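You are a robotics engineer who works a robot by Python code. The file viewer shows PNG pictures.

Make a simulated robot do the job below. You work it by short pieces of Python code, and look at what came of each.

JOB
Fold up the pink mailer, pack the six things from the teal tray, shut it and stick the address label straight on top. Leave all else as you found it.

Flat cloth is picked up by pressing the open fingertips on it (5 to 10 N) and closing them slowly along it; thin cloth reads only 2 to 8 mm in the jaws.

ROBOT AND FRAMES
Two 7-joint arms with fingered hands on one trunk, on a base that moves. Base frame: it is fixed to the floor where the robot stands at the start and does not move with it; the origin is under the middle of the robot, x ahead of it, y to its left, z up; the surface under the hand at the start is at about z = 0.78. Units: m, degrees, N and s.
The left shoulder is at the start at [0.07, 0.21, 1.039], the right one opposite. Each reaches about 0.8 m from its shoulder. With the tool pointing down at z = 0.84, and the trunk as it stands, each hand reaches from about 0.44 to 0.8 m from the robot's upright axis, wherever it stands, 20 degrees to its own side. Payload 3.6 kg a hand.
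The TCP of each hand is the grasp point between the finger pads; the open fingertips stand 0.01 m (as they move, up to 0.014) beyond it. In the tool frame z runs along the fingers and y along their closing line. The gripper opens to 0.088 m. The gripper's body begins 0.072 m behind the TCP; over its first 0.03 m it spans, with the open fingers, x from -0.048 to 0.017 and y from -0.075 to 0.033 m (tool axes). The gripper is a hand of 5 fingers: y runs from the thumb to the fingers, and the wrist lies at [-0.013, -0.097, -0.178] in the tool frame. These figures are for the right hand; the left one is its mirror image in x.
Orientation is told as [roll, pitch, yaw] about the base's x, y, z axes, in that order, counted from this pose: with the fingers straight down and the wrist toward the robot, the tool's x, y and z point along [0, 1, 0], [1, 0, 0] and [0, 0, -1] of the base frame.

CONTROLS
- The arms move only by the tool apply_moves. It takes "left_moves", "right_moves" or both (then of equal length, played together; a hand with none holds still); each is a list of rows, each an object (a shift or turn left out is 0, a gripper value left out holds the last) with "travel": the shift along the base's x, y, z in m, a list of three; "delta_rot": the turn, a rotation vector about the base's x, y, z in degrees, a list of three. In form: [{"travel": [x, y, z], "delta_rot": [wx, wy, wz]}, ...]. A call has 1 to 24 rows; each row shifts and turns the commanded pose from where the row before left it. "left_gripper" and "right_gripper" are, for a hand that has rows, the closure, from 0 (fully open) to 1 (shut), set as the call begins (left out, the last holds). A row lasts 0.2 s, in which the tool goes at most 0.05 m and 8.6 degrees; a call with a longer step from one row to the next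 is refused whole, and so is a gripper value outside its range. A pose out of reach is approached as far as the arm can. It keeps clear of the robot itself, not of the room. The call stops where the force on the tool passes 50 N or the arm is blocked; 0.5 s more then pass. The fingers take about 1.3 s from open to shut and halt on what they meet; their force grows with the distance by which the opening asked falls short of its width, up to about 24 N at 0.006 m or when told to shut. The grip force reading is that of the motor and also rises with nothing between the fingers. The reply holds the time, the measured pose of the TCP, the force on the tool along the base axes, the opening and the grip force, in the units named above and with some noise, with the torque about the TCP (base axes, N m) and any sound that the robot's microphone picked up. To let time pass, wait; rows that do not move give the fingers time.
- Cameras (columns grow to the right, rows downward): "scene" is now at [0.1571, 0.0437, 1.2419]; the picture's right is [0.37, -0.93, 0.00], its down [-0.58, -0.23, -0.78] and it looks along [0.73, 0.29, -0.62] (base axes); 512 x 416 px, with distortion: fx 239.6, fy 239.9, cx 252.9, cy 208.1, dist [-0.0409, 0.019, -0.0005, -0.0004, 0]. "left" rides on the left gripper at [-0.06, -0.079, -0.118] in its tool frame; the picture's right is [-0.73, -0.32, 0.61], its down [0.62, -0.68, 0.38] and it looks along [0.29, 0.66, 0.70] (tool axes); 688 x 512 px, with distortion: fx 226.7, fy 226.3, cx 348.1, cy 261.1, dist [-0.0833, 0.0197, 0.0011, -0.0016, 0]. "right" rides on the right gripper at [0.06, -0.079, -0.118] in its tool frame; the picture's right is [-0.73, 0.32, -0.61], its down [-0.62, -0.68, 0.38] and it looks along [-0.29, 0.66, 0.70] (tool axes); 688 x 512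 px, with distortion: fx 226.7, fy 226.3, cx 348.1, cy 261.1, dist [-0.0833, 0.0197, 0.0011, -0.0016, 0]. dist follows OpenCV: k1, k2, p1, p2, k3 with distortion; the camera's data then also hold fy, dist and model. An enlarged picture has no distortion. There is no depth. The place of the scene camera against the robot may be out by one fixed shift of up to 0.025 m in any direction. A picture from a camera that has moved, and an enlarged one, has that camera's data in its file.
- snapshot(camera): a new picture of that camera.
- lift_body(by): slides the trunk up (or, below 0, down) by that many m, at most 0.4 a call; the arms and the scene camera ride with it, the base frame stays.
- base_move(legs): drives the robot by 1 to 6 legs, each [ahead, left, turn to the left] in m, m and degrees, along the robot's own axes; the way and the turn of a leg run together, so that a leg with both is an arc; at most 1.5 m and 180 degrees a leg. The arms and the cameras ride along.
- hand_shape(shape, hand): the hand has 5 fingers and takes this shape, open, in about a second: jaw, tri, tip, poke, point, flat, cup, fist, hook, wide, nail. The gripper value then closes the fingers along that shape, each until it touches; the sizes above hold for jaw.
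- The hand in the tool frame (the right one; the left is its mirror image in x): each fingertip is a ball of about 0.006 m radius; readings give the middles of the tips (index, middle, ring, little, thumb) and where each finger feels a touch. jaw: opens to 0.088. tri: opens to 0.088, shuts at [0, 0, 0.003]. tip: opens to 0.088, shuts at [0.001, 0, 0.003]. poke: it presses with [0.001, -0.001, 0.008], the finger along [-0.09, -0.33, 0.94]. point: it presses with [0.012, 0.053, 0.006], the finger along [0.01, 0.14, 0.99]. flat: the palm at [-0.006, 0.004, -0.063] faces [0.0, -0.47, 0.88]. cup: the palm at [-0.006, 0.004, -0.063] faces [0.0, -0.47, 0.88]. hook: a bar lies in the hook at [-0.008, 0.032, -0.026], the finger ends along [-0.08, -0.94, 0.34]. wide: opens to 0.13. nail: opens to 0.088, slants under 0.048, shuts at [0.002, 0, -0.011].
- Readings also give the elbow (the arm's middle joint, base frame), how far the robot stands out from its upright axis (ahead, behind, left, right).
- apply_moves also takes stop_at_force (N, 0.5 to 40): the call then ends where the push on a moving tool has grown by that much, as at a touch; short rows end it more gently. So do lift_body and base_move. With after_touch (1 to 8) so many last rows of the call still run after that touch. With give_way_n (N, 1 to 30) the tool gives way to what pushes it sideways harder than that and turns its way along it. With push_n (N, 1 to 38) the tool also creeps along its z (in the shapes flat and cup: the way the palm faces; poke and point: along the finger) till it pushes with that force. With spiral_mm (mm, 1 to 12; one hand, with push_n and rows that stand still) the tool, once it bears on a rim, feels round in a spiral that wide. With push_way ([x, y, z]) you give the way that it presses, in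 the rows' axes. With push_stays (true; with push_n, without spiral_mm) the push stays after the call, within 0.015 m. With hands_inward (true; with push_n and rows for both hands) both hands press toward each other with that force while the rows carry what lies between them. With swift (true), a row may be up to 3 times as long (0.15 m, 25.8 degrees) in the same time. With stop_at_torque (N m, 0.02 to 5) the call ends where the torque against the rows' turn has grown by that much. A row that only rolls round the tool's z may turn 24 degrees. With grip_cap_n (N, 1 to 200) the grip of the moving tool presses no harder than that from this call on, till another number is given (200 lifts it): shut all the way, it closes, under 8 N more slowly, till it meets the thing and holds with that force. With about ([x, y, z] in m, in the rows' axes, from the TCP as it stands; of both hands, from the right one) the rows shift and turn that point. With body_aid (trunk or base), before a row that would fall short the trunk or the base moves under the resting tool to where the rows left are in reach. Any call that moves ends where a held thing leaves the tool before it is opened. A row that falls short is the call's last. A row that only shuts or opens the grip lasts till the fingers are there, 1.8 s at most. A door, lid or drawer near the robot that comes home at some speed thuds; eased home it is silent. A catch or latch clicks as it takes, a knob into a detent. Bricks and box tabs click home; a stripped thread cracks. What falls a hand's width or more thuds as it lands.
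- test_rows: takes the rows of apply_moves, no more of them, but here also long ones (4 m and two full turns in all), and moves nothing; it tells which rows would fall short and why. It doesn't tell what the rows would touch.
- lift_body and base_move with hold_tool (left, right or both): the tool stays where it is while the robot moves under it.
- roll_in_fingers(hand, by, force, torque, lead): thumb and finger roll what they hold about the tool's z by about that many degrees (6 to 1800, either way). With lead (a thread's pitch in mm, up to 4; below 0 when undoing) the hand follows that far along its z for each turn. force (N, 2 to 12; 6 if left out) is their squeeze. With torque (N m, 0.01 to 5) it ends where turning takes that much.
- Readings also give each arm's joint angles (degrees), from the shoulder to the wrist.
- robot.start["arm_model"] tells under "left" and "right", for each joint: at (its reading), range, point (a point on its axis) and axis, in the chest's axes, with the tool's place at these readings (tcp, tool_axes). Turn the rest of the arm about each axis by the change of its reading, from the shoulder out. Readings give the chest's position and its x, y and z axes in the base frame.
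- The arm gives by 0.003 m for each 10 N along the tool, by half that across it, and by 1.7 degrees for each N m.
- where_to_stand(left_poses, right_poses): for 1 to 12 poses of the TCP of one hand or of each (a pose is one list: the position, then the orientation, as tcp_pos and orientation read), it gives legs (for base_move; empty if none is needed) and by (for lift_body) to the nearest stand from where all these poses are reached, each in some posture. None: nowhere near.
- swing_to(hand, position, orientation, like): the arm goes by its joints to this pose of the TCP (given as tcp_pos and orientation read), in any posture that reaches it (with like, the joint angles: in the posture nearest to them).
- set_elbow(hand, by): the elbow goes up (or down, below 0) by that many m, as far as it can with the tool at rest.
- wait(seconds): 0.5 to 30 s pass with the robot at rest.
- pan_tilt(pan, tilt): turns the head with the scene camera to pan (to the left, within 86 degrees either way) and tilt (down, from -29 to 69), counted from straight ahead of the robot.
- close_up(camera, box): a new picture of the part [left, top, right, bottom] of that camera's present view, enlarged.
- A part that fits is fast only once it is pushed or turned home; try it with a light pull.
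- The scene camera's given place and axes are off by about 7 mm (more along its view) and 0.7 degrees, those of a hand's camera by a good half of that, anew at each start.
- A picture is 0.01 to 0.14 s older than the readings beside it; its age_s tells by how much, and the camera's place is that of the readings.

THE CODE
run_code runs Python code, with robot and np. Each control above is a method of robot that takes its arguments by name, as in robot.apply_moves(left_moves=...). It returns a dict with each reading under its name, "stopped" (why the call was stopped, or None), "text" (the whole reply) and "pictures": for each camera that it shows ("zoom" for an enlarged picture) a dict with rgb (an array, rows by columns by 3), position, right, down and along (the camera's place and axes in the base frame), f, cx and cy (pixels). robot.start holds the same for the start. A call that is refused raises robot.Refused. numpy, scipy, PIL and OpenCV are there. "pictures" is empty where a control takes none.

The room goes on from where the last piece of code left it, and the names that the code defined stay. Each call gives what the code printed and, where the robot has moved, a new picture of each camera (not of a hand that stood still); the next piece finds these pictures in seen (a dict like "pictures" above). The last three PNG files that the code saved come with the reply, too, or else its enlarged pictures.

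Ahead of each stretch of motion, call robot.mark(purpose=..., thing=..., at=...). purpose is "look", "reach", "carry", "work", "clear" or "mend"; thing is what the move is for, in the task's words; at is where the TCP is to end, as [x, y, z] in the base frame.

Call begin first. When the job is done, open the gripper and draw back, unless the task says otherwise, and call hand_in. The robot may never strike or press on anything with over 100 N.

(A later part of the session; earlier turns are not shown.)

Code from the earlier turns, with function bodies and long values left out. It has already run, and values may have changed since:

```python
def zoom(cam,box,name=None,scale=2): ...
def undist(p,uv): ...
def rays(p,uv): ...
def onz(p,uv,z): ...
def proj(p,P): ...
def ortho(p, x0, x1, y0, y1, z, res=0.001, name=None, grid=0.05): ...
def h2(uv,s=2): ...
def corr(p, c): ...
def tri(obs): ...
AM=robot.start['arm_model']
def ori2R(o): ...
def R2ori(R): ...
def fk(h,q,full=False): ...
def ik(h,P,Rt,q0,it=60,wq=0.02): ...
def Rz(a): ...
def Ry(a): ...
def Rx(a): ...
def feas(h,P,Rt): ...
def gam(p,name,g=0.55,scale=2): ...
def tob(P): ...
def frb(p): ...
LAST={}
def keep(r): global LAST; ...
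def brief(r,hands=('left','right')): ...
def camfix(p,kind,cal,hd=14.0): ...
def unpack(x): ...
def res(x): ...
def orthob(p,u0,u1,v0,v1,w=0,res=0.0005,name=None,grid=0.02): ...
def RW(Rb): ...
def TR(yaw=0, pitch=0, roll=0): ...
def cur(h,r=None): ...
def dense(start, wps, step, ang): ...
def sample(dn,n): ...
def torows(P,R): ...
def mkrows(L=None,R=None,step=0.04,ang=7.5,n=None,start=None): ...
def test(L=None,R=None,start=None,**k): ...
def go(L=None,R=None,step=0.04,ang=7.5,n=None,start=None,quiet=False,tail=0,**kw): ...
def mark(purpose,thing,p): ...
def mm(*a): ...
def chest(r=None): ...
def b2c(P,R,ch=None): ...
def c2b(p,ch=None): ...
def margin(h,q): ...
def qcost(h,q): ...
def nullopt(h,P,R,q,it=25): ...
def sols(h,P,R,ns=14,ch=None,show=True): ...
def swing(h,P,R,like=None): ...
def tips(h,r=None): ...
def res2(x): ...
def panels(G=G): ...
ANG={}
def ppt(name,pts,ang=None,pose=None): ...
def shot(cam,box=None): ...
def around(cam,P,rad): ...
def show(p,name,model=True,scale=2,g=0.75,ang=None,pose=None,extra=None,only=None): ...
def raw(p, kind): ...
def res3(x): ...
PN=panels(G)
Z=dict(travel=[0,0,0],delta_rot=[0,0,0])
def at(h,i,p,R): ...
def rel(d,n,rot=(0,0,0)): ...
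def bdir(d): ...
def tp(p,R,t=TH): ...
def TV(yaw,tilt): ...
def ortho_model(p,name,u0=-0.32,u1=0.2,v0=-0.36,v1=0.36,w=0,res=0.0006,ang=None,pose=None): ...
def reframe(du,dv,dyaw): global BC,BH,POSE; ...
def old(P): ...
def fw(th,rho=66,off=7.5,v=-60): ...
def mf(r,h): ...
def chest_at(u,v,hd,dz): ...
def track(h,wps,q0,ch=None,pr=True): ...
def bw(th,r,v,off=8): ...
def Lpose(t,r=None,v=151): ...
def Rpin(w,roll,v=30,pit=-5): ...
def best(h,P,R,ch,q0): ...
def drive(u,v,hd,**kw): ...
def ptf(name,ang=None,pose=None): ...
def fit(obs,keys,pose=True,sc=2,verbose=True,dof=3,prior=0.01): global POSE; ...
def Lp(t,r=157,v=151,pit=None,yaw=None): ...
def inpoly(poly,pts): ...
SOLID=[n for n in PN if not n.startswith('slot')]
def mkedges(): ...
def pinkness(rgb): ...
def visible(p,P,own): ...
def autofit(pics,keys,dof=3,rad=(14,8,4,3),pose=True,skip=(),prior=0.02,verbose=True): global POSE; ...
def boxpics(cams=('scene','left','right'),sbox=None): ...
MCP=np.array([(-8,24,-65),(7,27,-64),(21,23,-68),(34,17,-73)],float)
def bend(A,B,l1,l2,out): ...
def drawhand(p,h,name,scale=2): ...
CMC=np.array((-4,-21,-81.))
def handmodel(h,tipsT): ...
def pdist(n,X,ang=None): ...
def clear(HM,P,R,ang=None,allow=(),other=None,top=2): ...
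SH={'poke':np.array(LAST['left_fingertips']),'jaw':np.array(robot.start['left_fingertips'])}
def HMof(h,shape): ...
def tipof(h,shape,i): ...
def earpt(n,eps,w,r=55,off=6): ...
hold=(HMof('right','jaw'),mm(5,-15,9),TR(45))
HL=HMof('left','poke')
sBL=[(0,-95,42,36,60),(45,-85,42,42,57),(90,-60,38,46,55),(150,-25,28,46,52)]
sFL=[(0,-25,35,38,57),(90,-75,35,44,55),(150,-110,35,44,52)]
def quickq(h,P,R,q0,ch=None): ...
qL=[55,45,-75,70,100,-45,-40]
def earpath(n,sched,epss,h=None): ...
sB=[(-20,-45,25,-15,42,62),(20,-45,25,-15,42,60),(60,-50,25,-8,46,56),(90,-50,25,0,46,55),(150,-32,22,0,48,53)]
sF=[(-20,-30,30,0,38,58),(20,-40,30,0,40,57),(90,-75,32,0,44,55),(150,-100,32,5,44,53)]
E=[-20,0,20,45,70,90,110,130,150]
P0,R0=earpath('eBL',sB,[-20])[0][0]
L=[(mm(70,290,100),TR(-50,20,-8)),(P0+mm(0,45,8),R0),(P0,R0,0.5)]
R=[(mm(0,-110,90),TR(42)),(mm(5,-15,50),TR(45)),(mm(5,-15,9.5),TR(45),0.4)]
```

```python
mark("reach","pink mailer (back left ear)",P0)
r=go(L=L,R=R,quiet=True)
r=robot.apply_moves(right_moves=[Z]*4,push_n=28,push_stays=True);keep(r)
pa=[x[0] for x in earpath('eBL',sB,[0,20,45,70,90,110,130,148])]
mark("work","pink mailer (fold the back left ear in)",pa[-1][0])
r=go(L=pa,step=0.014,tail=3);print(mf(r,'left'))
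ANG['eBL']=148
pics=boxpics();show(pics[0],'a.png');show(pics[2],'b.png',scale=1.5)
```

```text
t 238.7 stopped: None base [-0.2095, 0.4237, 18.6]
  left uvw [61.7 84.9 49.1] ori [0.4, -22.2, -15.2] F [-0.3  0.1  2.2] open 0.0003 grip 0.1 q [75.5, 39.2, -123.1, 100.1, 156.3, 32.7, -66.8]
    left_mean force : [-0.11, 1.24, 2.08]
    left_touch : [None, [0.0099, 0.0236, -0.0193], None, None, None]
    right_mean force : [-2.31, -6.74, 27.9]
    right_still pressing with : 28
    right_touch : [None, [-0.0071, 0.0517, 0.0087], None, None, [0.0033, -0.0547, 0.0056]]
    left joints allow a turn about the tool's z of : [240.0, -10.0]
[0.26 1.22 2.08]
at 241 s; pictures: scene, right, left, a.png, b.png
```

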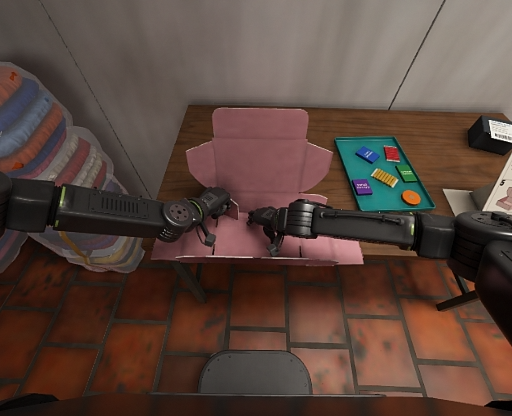

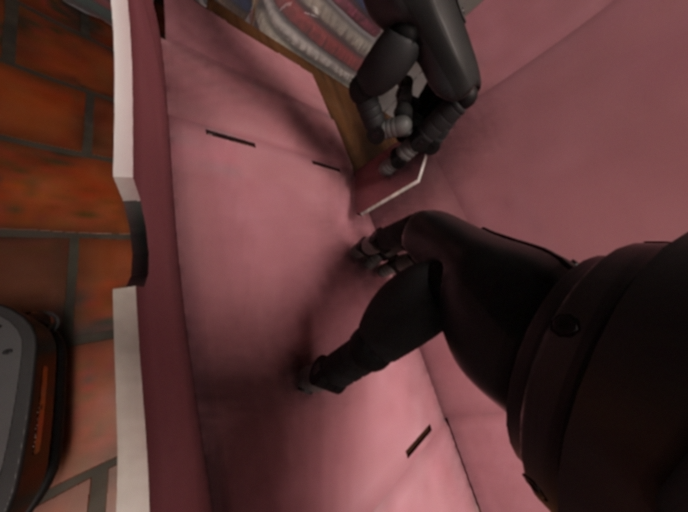

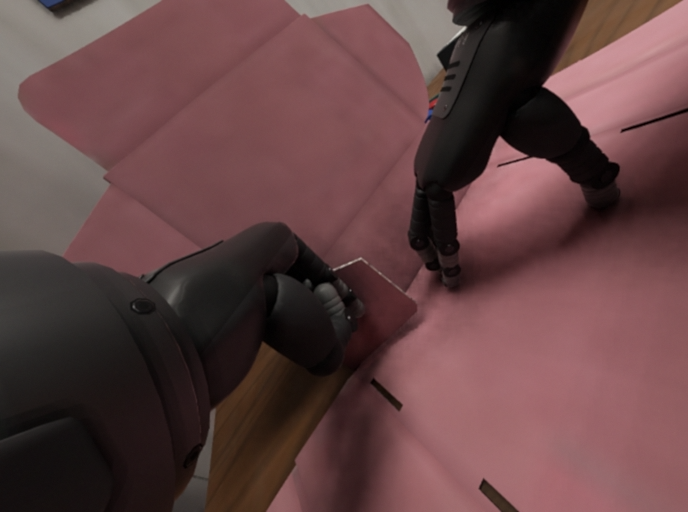

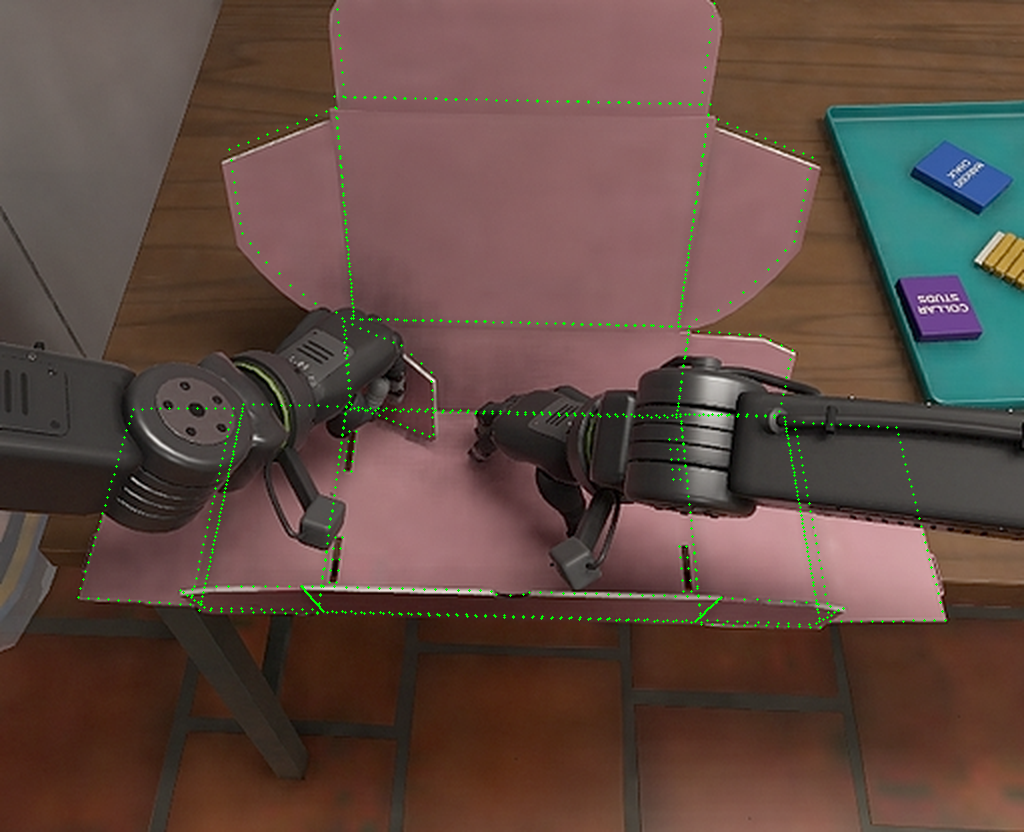

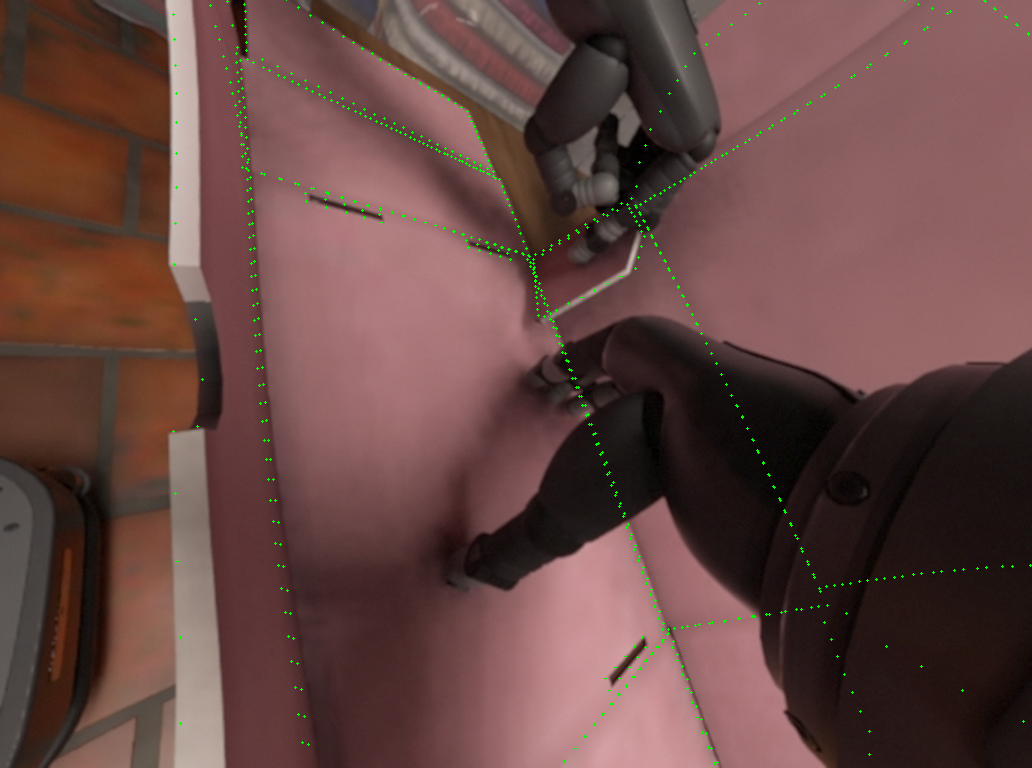

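```python
pics=boxpics()
show(pics[0],'a.png',model=True);show(pics[1],'b.png',model=False);show(pics[2],'c.png',model=False)
brief(LAST)
for h in ('left','right'): print(AM[h]['range'])
```

```text
t 238.7 stopped: None base [-0.2095, 0.4237, 18.6]
  left uvw [61.7 84.9 49.1] ori [0.4, -22.2, -15.2] F [-0.3  0.1  2.2] open 0.0003 grip 0.1 q [75.5, 39.2, -123.1, 100.1, 156.3, 32.7, -66.8]
  right uvw [  7.3 -12.1   7.3] ori [-0.4, -1.8, 62.1] F [-4.1 -4.8 27.4] open 0.08 grip 0.0 q [55.6, 31.0, -94.6, 96.4, 29.6, -40.8, 43.8]
    left_mean force : [-0.11, 1.24, 2.08]
    left_touch : [None, [0.0099, 0.0236, -0.0193], None, None, None]
    right_mean force : [-2.31, -6.74, 27.9]
    right_still pressing with : 28
    right_touch : [None, [-0.0071, 0.0517, 0.0087], None, None, [0.0033, -0.0547, 0.0056]]
    left joints allow a turn about the tool's z of : [240.0, -10.0]
[[-66.0, 170.0], [-23.0, 147.0], [-147.0, 147.0], [2.0, 144.0], [-164.0, 164.0], [-81.0, 81.0], [-172.0, 172.0]]
[[-66.0, 170.0], [-23.0, 147.0], [-147.0, 147.0], [2.0, 144.0], [-164.0, 164.0], [-81.0, 81.0], [-172.0, 172.0]]
at 244 s; pictures: a.png, b.png, c.png
```

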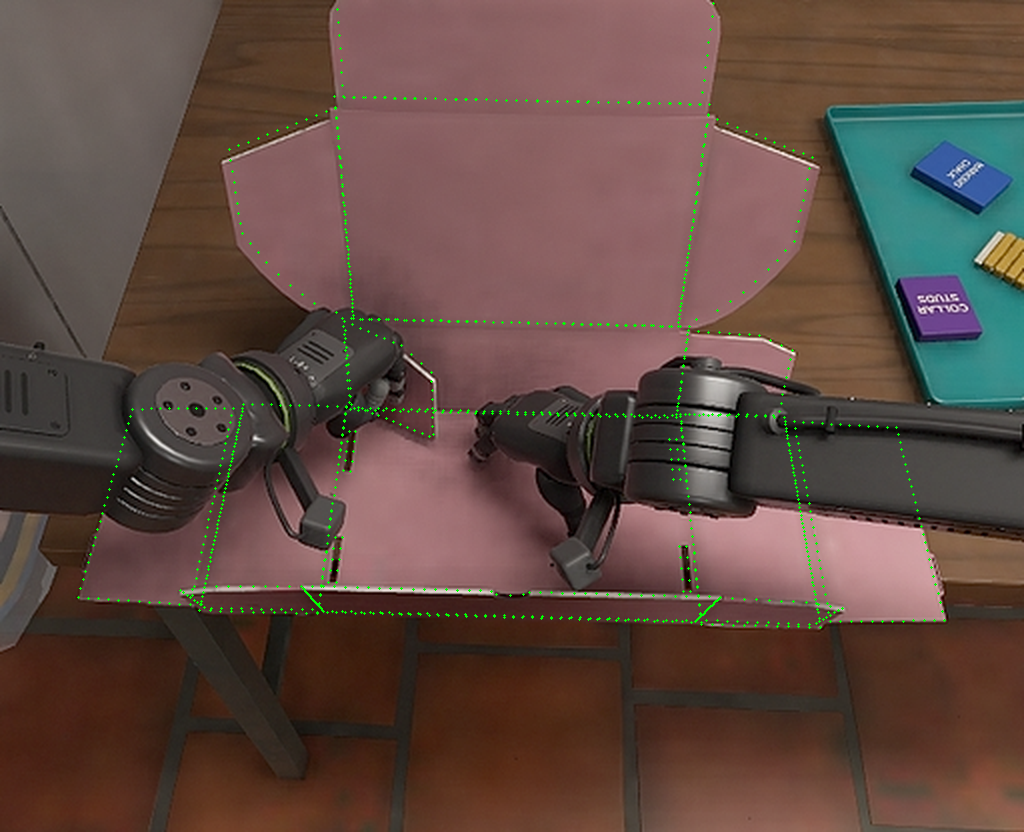

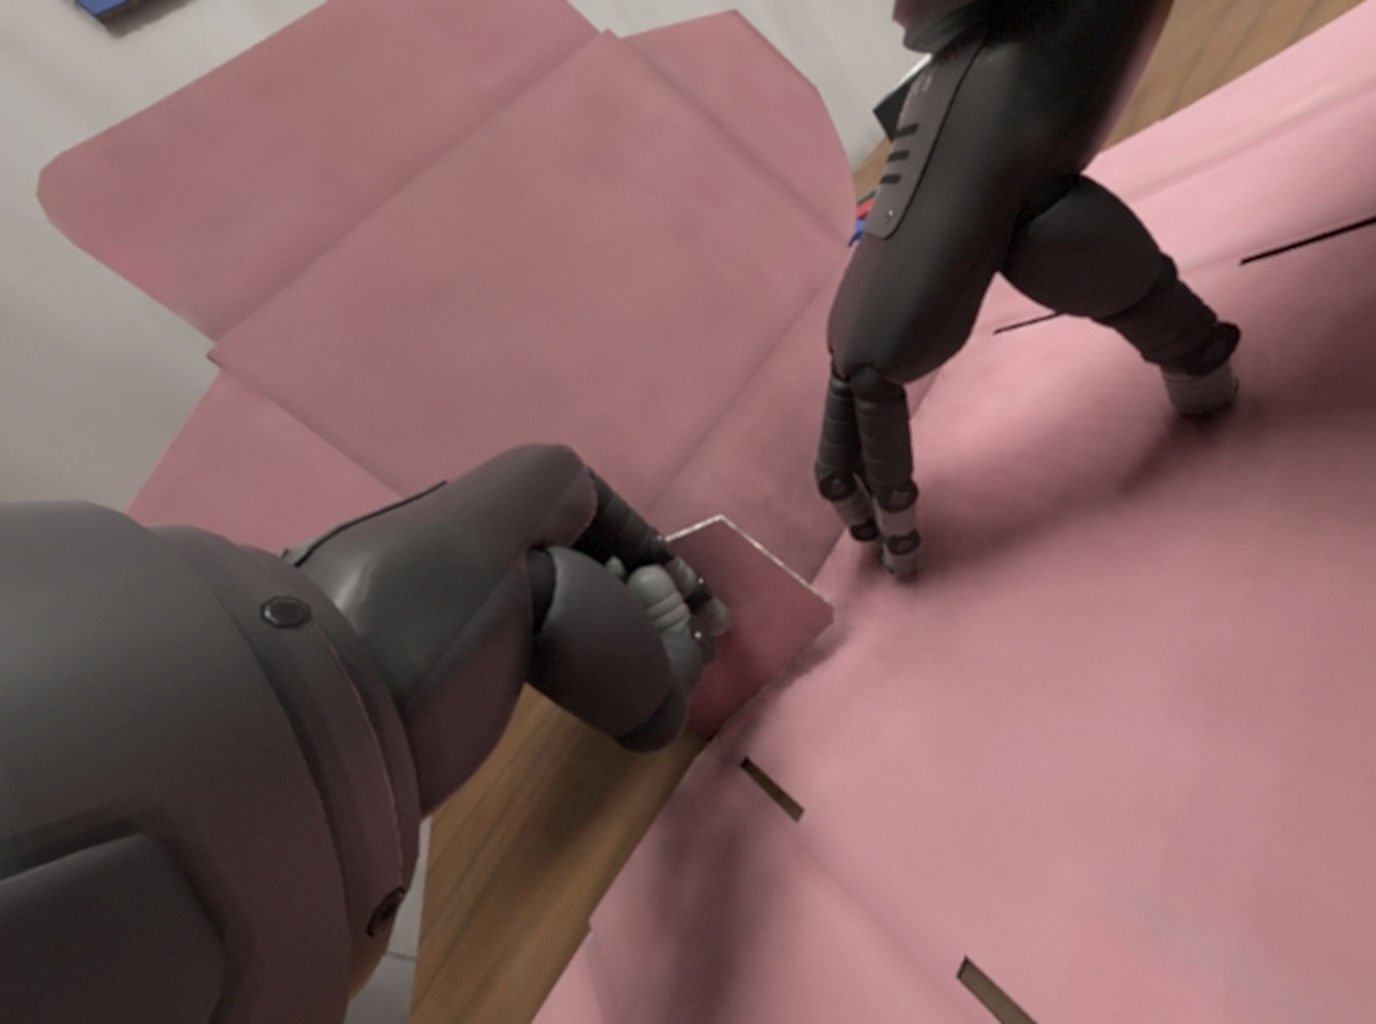

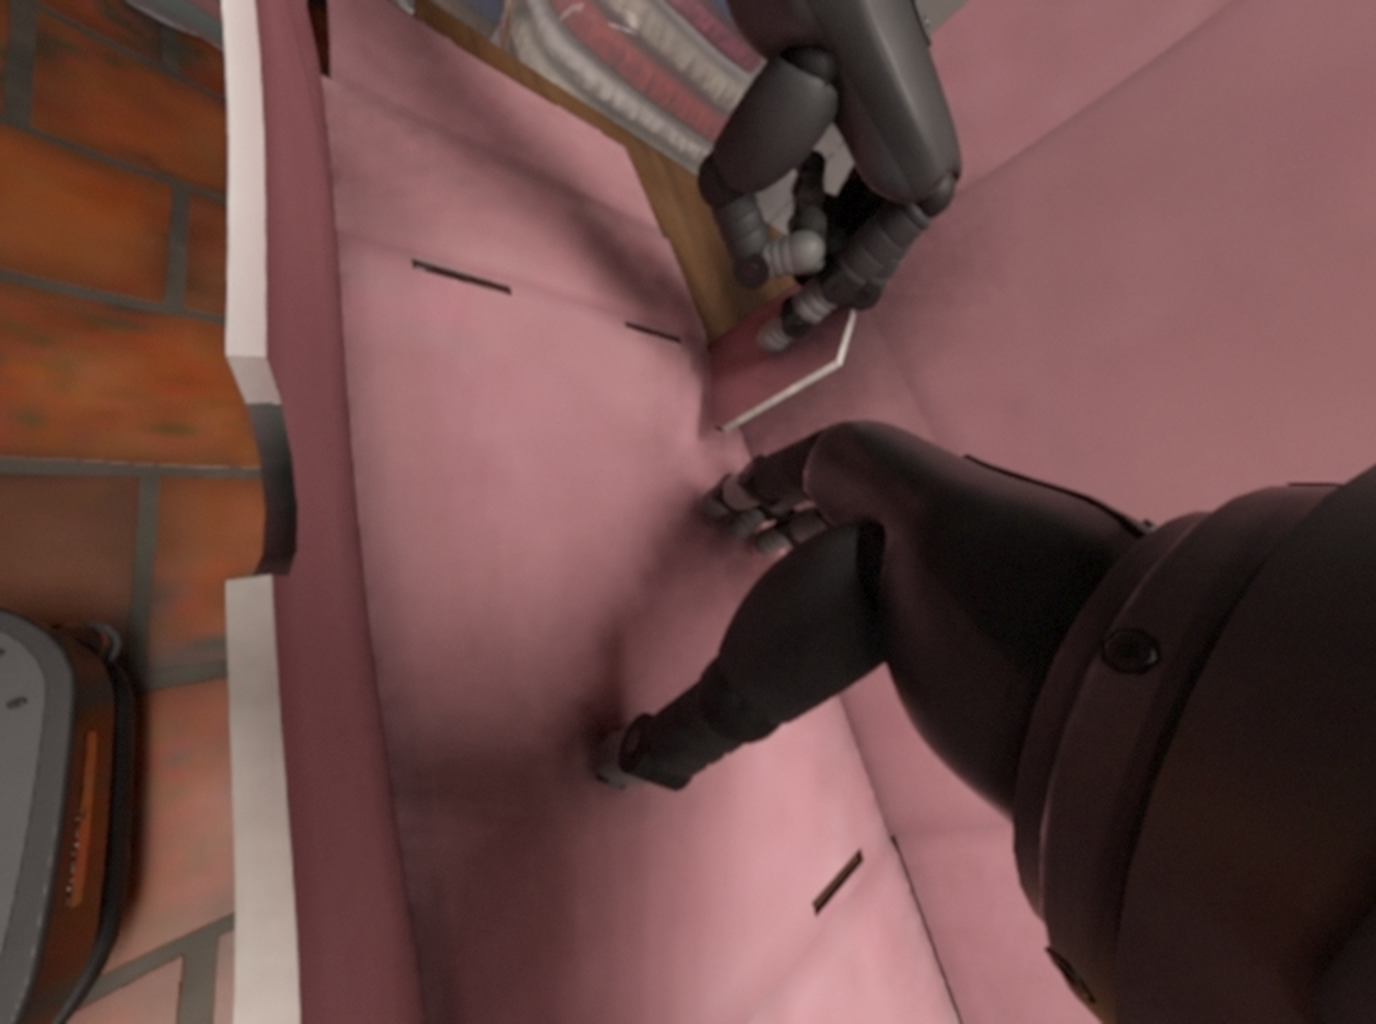

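```python
A_save=dict(ANG)
autofit(pics,['F','B','lid','eBL','fL','fR','T','eBR','eFL','eFR'],3)
path=[p for p,a in earpath('eBL',sB,[135,120,105,90,75])]
for (P,R),a in earpath('eBL',sB,[135,120,105,90,75]): print((P*1000).round(0))
pF=earpath('eFL',sF,[-20,0,20,45,70,90,110,130,148])
for (P,R),a in pF: print((P*1000).round(0),clear(HL,P,R,a,allow=[('t0','eFL')],other=hold))
q0=np.array(LAST['left_joint angles'])
Q=track('left',[cur('left')]+path,q0)
for i in (0,3,5,8):
    print(i);sols('left',*pF[i][0])
```

```text
pose [ 0.3 -0.3  0.1] {'F': (78.1, 25), 'B': (74.9, 4), 'lid': (0.6, 11), 'eBL': (151.7, 18), 'fL': (9.0, 48), 'fR': (0.2, 67), 'T': (-3.6, 33), 'eBR': (-1.9, 23), 'eFL': (-0.9, 27), 'eFR': (-0.8, 24)} med px 0.56 n 505
[46. 96. 49.]
[ 39. 108.  48.]
[ 35. 122.  47.]
[ 35. 136.  47.]
[ 39. 151.  47.]
[-121.  180.   38.] [(-1, 'f1', 'eFL'), (45, 't0', 'oL')]
[-101.  186.   39.] [(-2, 'f1', 'eFL'), (36, 't0', 'oL')]
[-81. 185.  40.] [(-3, 'f1', 'eFL'), (34, 't0', 'oL')]
[-57. 174.  42.] [(-3, 'f1', 'eFL'), (35, 't0', 'oL')]
[-40. 155.  43.] [(-1, 'f1', 'eFL'), (37, 't0', 'oL')]
[-34. 137.  44.] [(1, 'f1', 'eFL'), (38, 't0', 'base')]
[-34. 118.  44.] [(4, 'f0', 'eFL'), (38, 't0', 'base')]
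[-41. 100.  44.] [(4, 'f0', 'eFL'), (31, 'f4', 'F')]
[-52.  88.  44.] [(3, 'f0', 'eFL'), (23, 'f4', 'F')]
left err mm 0.3 min margins [ 95.  62.  24.  43.   8.  49. 104.] start [  75.   39. -123.   99.  156.   32.  -66.] end [ 32.  52. -62.  91. 115. -19. -62.]
0
    left [ -1.  69. -61. 122. -66. -29. 112.] min margin 22.0 elbow [-393.  479.  313.]
    left [-31.  51. -20. 122. -29.  -9.  60.] min margin 22.0 elbow [-484.  432.  259.]
    left [-34.  44. -13. 122.  21.  -9.   6.] min margin 22.0 elbow [-508.  407.  242.]
3
    left [  9.  63. -51. 106. -26.  12.  70.] min margin 38.0 elbow [-362.  464.  290.]
    left [ -9.  49. -22. 106. 107. -27. -75.] min margin 38.0 elbow [-411.  425.  234.]
5
    left [ 28.  54. -61.  90. -39.  38.  79.] min margin 43.0 elbow [-298.  435.  274.]
    left [ 15.  47. -41.  90. 122. -47. -91.] min margin 34.0 elbow [-325.  414.  237.]
    left [  73.   52. -127.   90. -153.  -35. -149.] min margin 11.0 elbow [-211.  430.  368.]
8
    left [ 46.  47. -83.  84. -33.  50.  67.] min margin 31.0 elbow [-235.  408.  289.]
    left [  31.   43.  -57.   84.  127.  -58. -102.] min margin 23.0 elbow [-268.  393.  245.]
    left [  79.   38. -136.   84. -159.  -47. -149.] min margin 5.0 elbow [-159.  377.  379.]
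at 244 s; pictures: none, as the robot has not moved
```

```python
POSE=np.zeros(3)
mark('clear','back-left ear of the pink mailer',path[-1][0])
r=go(L=path[:-1]+[(mm(35,158,48),path[-1][1])],step=0.02,ang=6)
pics=boxpics()
ANG['eBL']=90;ANG['B']=70
autofit(pics,['F','B','lid','eBL','fL','fR','T','eBR','eFL','eFR'],3)
show(pics[0],'a.png',model=True);show(pics[1],'b.png',model=True);show(pics[2],'c.png',model=True)
```

```text
t 246.8 stopped: None base [-0.2095, 0.4237, 18.6]
  left uvw [ 37.5 157.9  48.6] ori [-4.1, -24.8, -32.9] F [ 0.9  0.7 -0.1] open 0.0003 grip 0.1 q [33.8, 53.4, -64.0, 91.6, 118.7, -18.6, -64.4]
    right_still pressing with : 28
    right_touch : [None, [-0.0064, 0.0533, 0.0093], None, None, [0.0027, -0.0556, 0.0063]]
    left joints allow a turn about the tool's z of : [150.0, -10.0]
pose [ 0.5 -0.4  0.2] {'F': (79.6, 72), 'B': (68.7, 2), 'lid': (0.2, 12), 'eBL': (87.4, 53), 'fL': (9.5, 80), 'fR': (1.0, 70), 'T': (-1.1, 72), 'eBR': (-1.8, 32), 'eFL': (-1.3, 26), 'eFR': (-1.9, 23)} med px 0.67 n 688
at 249 s; pictures: scene, left, a.png, b.png, c.png
```

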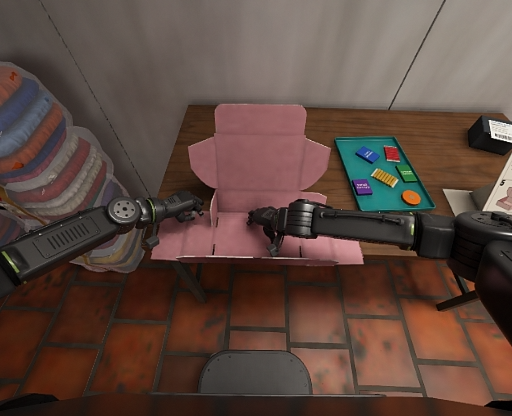

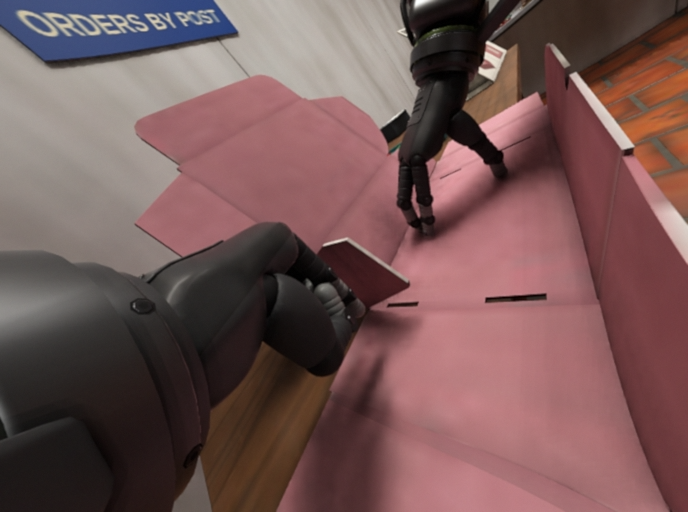

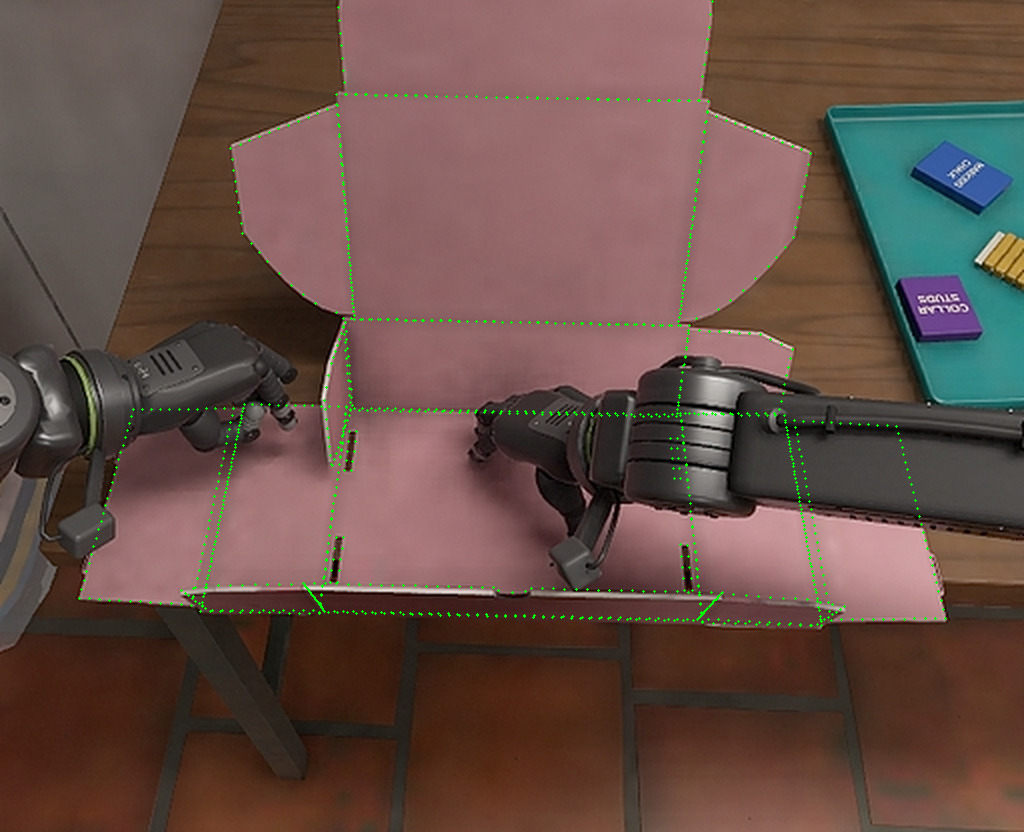

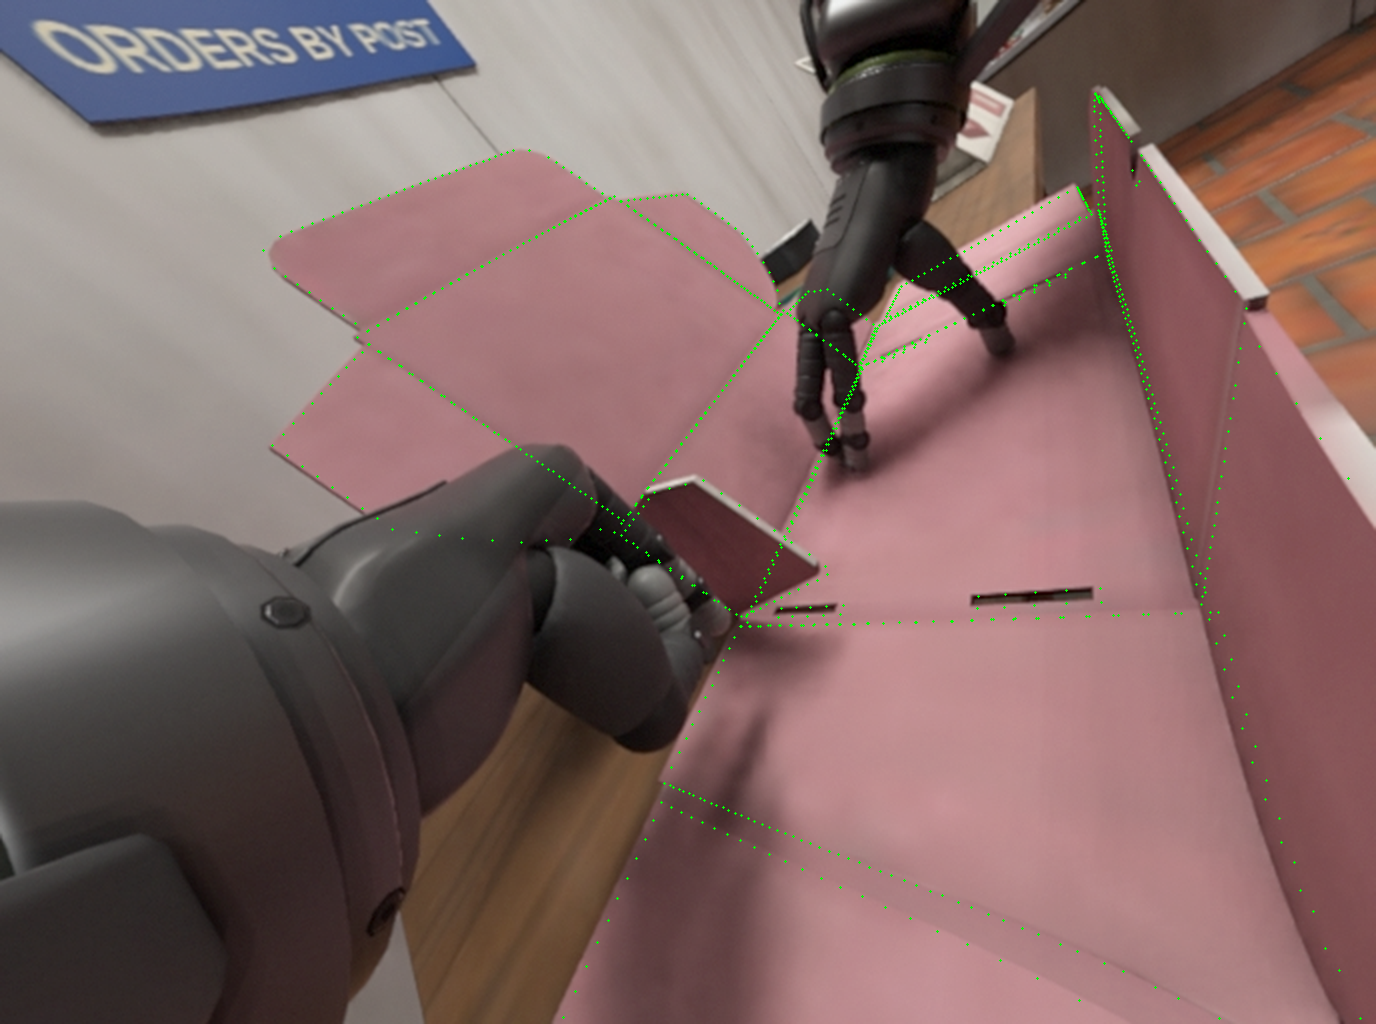

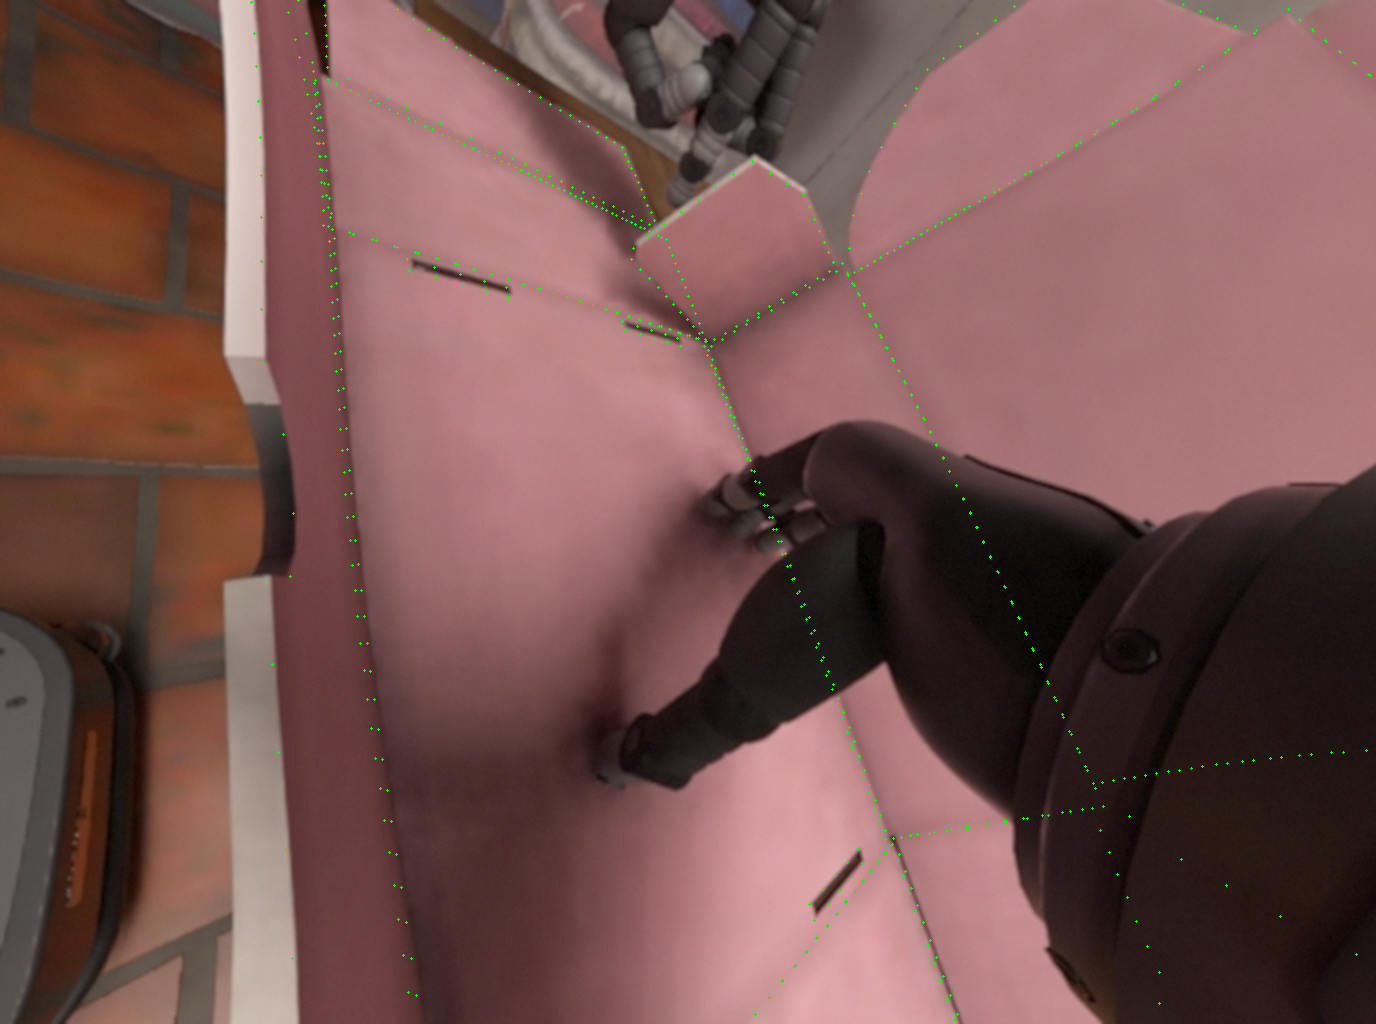

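```python
ANG['F']=79;ANG['B']=69
def pathclear(h,HM,wps,angs=None,allow=(),other=None,start=None,step=0.012):
    dn=dense(start or cur(h),wps,step,3);n=int(np.ceil(dn[0][-1]));P,R=sample(dn,n);out=[]
    for p_,r_ in zip(P,R): out.append((clear(HM,p_,r_,angs,allow,other,1)[0],tuple((p_*1000).round(0))))
    return sorted(out)[:3]
pF=earpath('eFL',sF,[-14,5,25,45,65,85,105,120,135,152])
pre=[(mm(10,200,52),TR(-45,25,0)),(mm(-50,226,50),TR(-38,28,0)),(mm(-100,224,44),TR(-32,30,0)),(mm(-120,200,40),TR(-30,30,0))]
print(pathclear('left',HL,pre,other=hold))
for (P,R),a in pF: print((P*1000).round(0),clear(HL,P,R,a,allow=[('t0','eFL')],other=hold))
W=pre+[p for p,a in pF]
Q=track('left',[cur('left')]+W,np.array(LAST['left_joint angles']))
test(L=W)
```

```text
[((9, 't0', 'eFL'), (np.float64(-113.0), np.float64(209.0), np.float64(41.0))), ((9, 't0', 'eFL'), (np.float64(-105.0), np.float64(218.0), np.float64(43.0))), ((13, 't0', 'eFL'), (np.float64(-97.0), np.float64(224.0), np.float64(44.0)))]
[-115.  182.   39.] [(-1, 'f1', 'eFL'), (41, 't0', 'oL')]
[-96. 186.  40.] [(-2, 'f1', 'eFL'), (34, 't0', 'oL')]
[-75. 183.  41.] [(-3, 'f1', 'eFL'), (34, 't0', 'oL')]
[-57. 174.  42.] [(-3, 'f1', 'eFL'), (35, 't0', 'oL')]
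[-43. 159.  43.] [(-1, 'f1', 'eFL'), (37, 't0', 'oL')]
[-34. 141.  44.] [(1, 'f1', 'eFL'), (38, 't0', 'oL')]
[-33. 122.  44.] [(4, 'f0', 'eFL'), (28, 'f3', 'eBL')]
[-37. 108.  44.] [(4, 'f0', 'eFL'), (26, 'f3', 'eBL')]
[-43.  96.  44.] [(3, 'f0', 'eFL'), (29, 'f4', 'F')]
[-55.  85.  44.] [(3, 'f0', 'eFL'), (20, 'f4', 'F')]
left err mm 0.3 min margins [ 49.  70.  43.  23.  49.  34. 105.] start [ 32.  52. -60.  91. 115. -21. -63.] end [ 55.  47. -96.  84. -22.  47.  59.]
every row is in reach
left fingertips at the last pose, as now bent (base frame): [[0.151, 0.633, 0.821], [0.153, 0.66, 0.856], [0.166, 0.668, 0.861], [0.175, 0.673, 0.865], [0.142, 0.655, 0.851]]
at 251 s; pictures: scene
```

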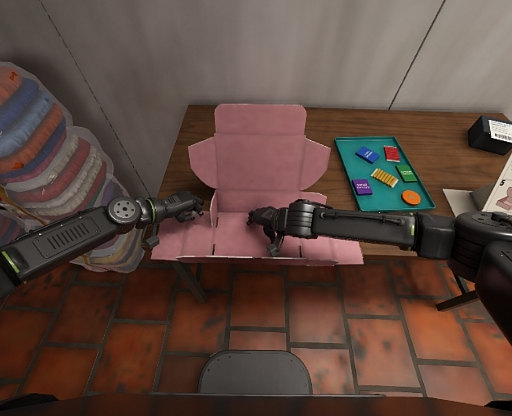

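```python
mark('reach','front-left ear of the pink mailer',pre[-1][0])
r=go(L=pre,step=0.035,ang=6)
mark('work','front-left ear of the pink mailer',pF[-1][0][0])
r=go(L=[p for p,a in pF],step=0.016,ang=6,tail=2)
pics=boxpics()
ANG['eFL']=148
autofit(pics,['F','B','eBL','eFL','eFR'],3)
show(pics[0],'a.png',model=True);show(pics[1],'b.png',model=True);show(pics[2],'c.png',model=True)
```

```text
t 253.8 stopped: None base [-0.2095, 0.4237, 18.6]
  left uvw [-121.8  201.7   37.4] ori [0.0, -30.3, -12.8] F [ 0.2 -0.5  0.3] open 0.0003 grip 0.0 q [-31.5, 56.9, -21.3, 121.0, 118.4, 9.2, -83.2]
    right_still pressing with : 28
    right_touch : [None, [-0.0065, 0.0534, 0.0089], None, None, [0.0028, -0.0557, 0.0065]]
    left joints allow a turn about the tool's z of : [230.0, -110.0]
t 257.9 stopped: None base [-0.2095, 0.4237, 18.6]
  left uvw [-53.1  82.5  43.1] ori [4.9, -32.0, -82.3] F [0.7 0.9 0.7] open 0.0003 grip 0.1 q [26.9, 40.4, -51.5, 84.1, 121.0, -60.7, -99.0]
    left_mean force : [0.31, 0.41, -0.05]
    left_touch : [[-0.0044, 0.0056, 0.0103], None, None, None, None]
    right_mean force : [-1.81, -4.9, 29.46]
    right_still pressing with : 28
    right_touch : [None, [-0.0074, 0.0526, 0.0095], None, None, [0.0027, -0.0537, 0.0066]]
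    left joints allow a turn about the tool's z of : [110.0, -50.0]
pose [-0.1 -0.2  0.2] {'F': (73.0, 36), 'B': (68.9, 5), 'eBL': (87.8, 43), 'eFL': (144.0, 30), 'eFR': (-0.6, 22)} med px 0.81 n 488
at 260 s; pictures: scene, left, a.png, b.png, c.png
```

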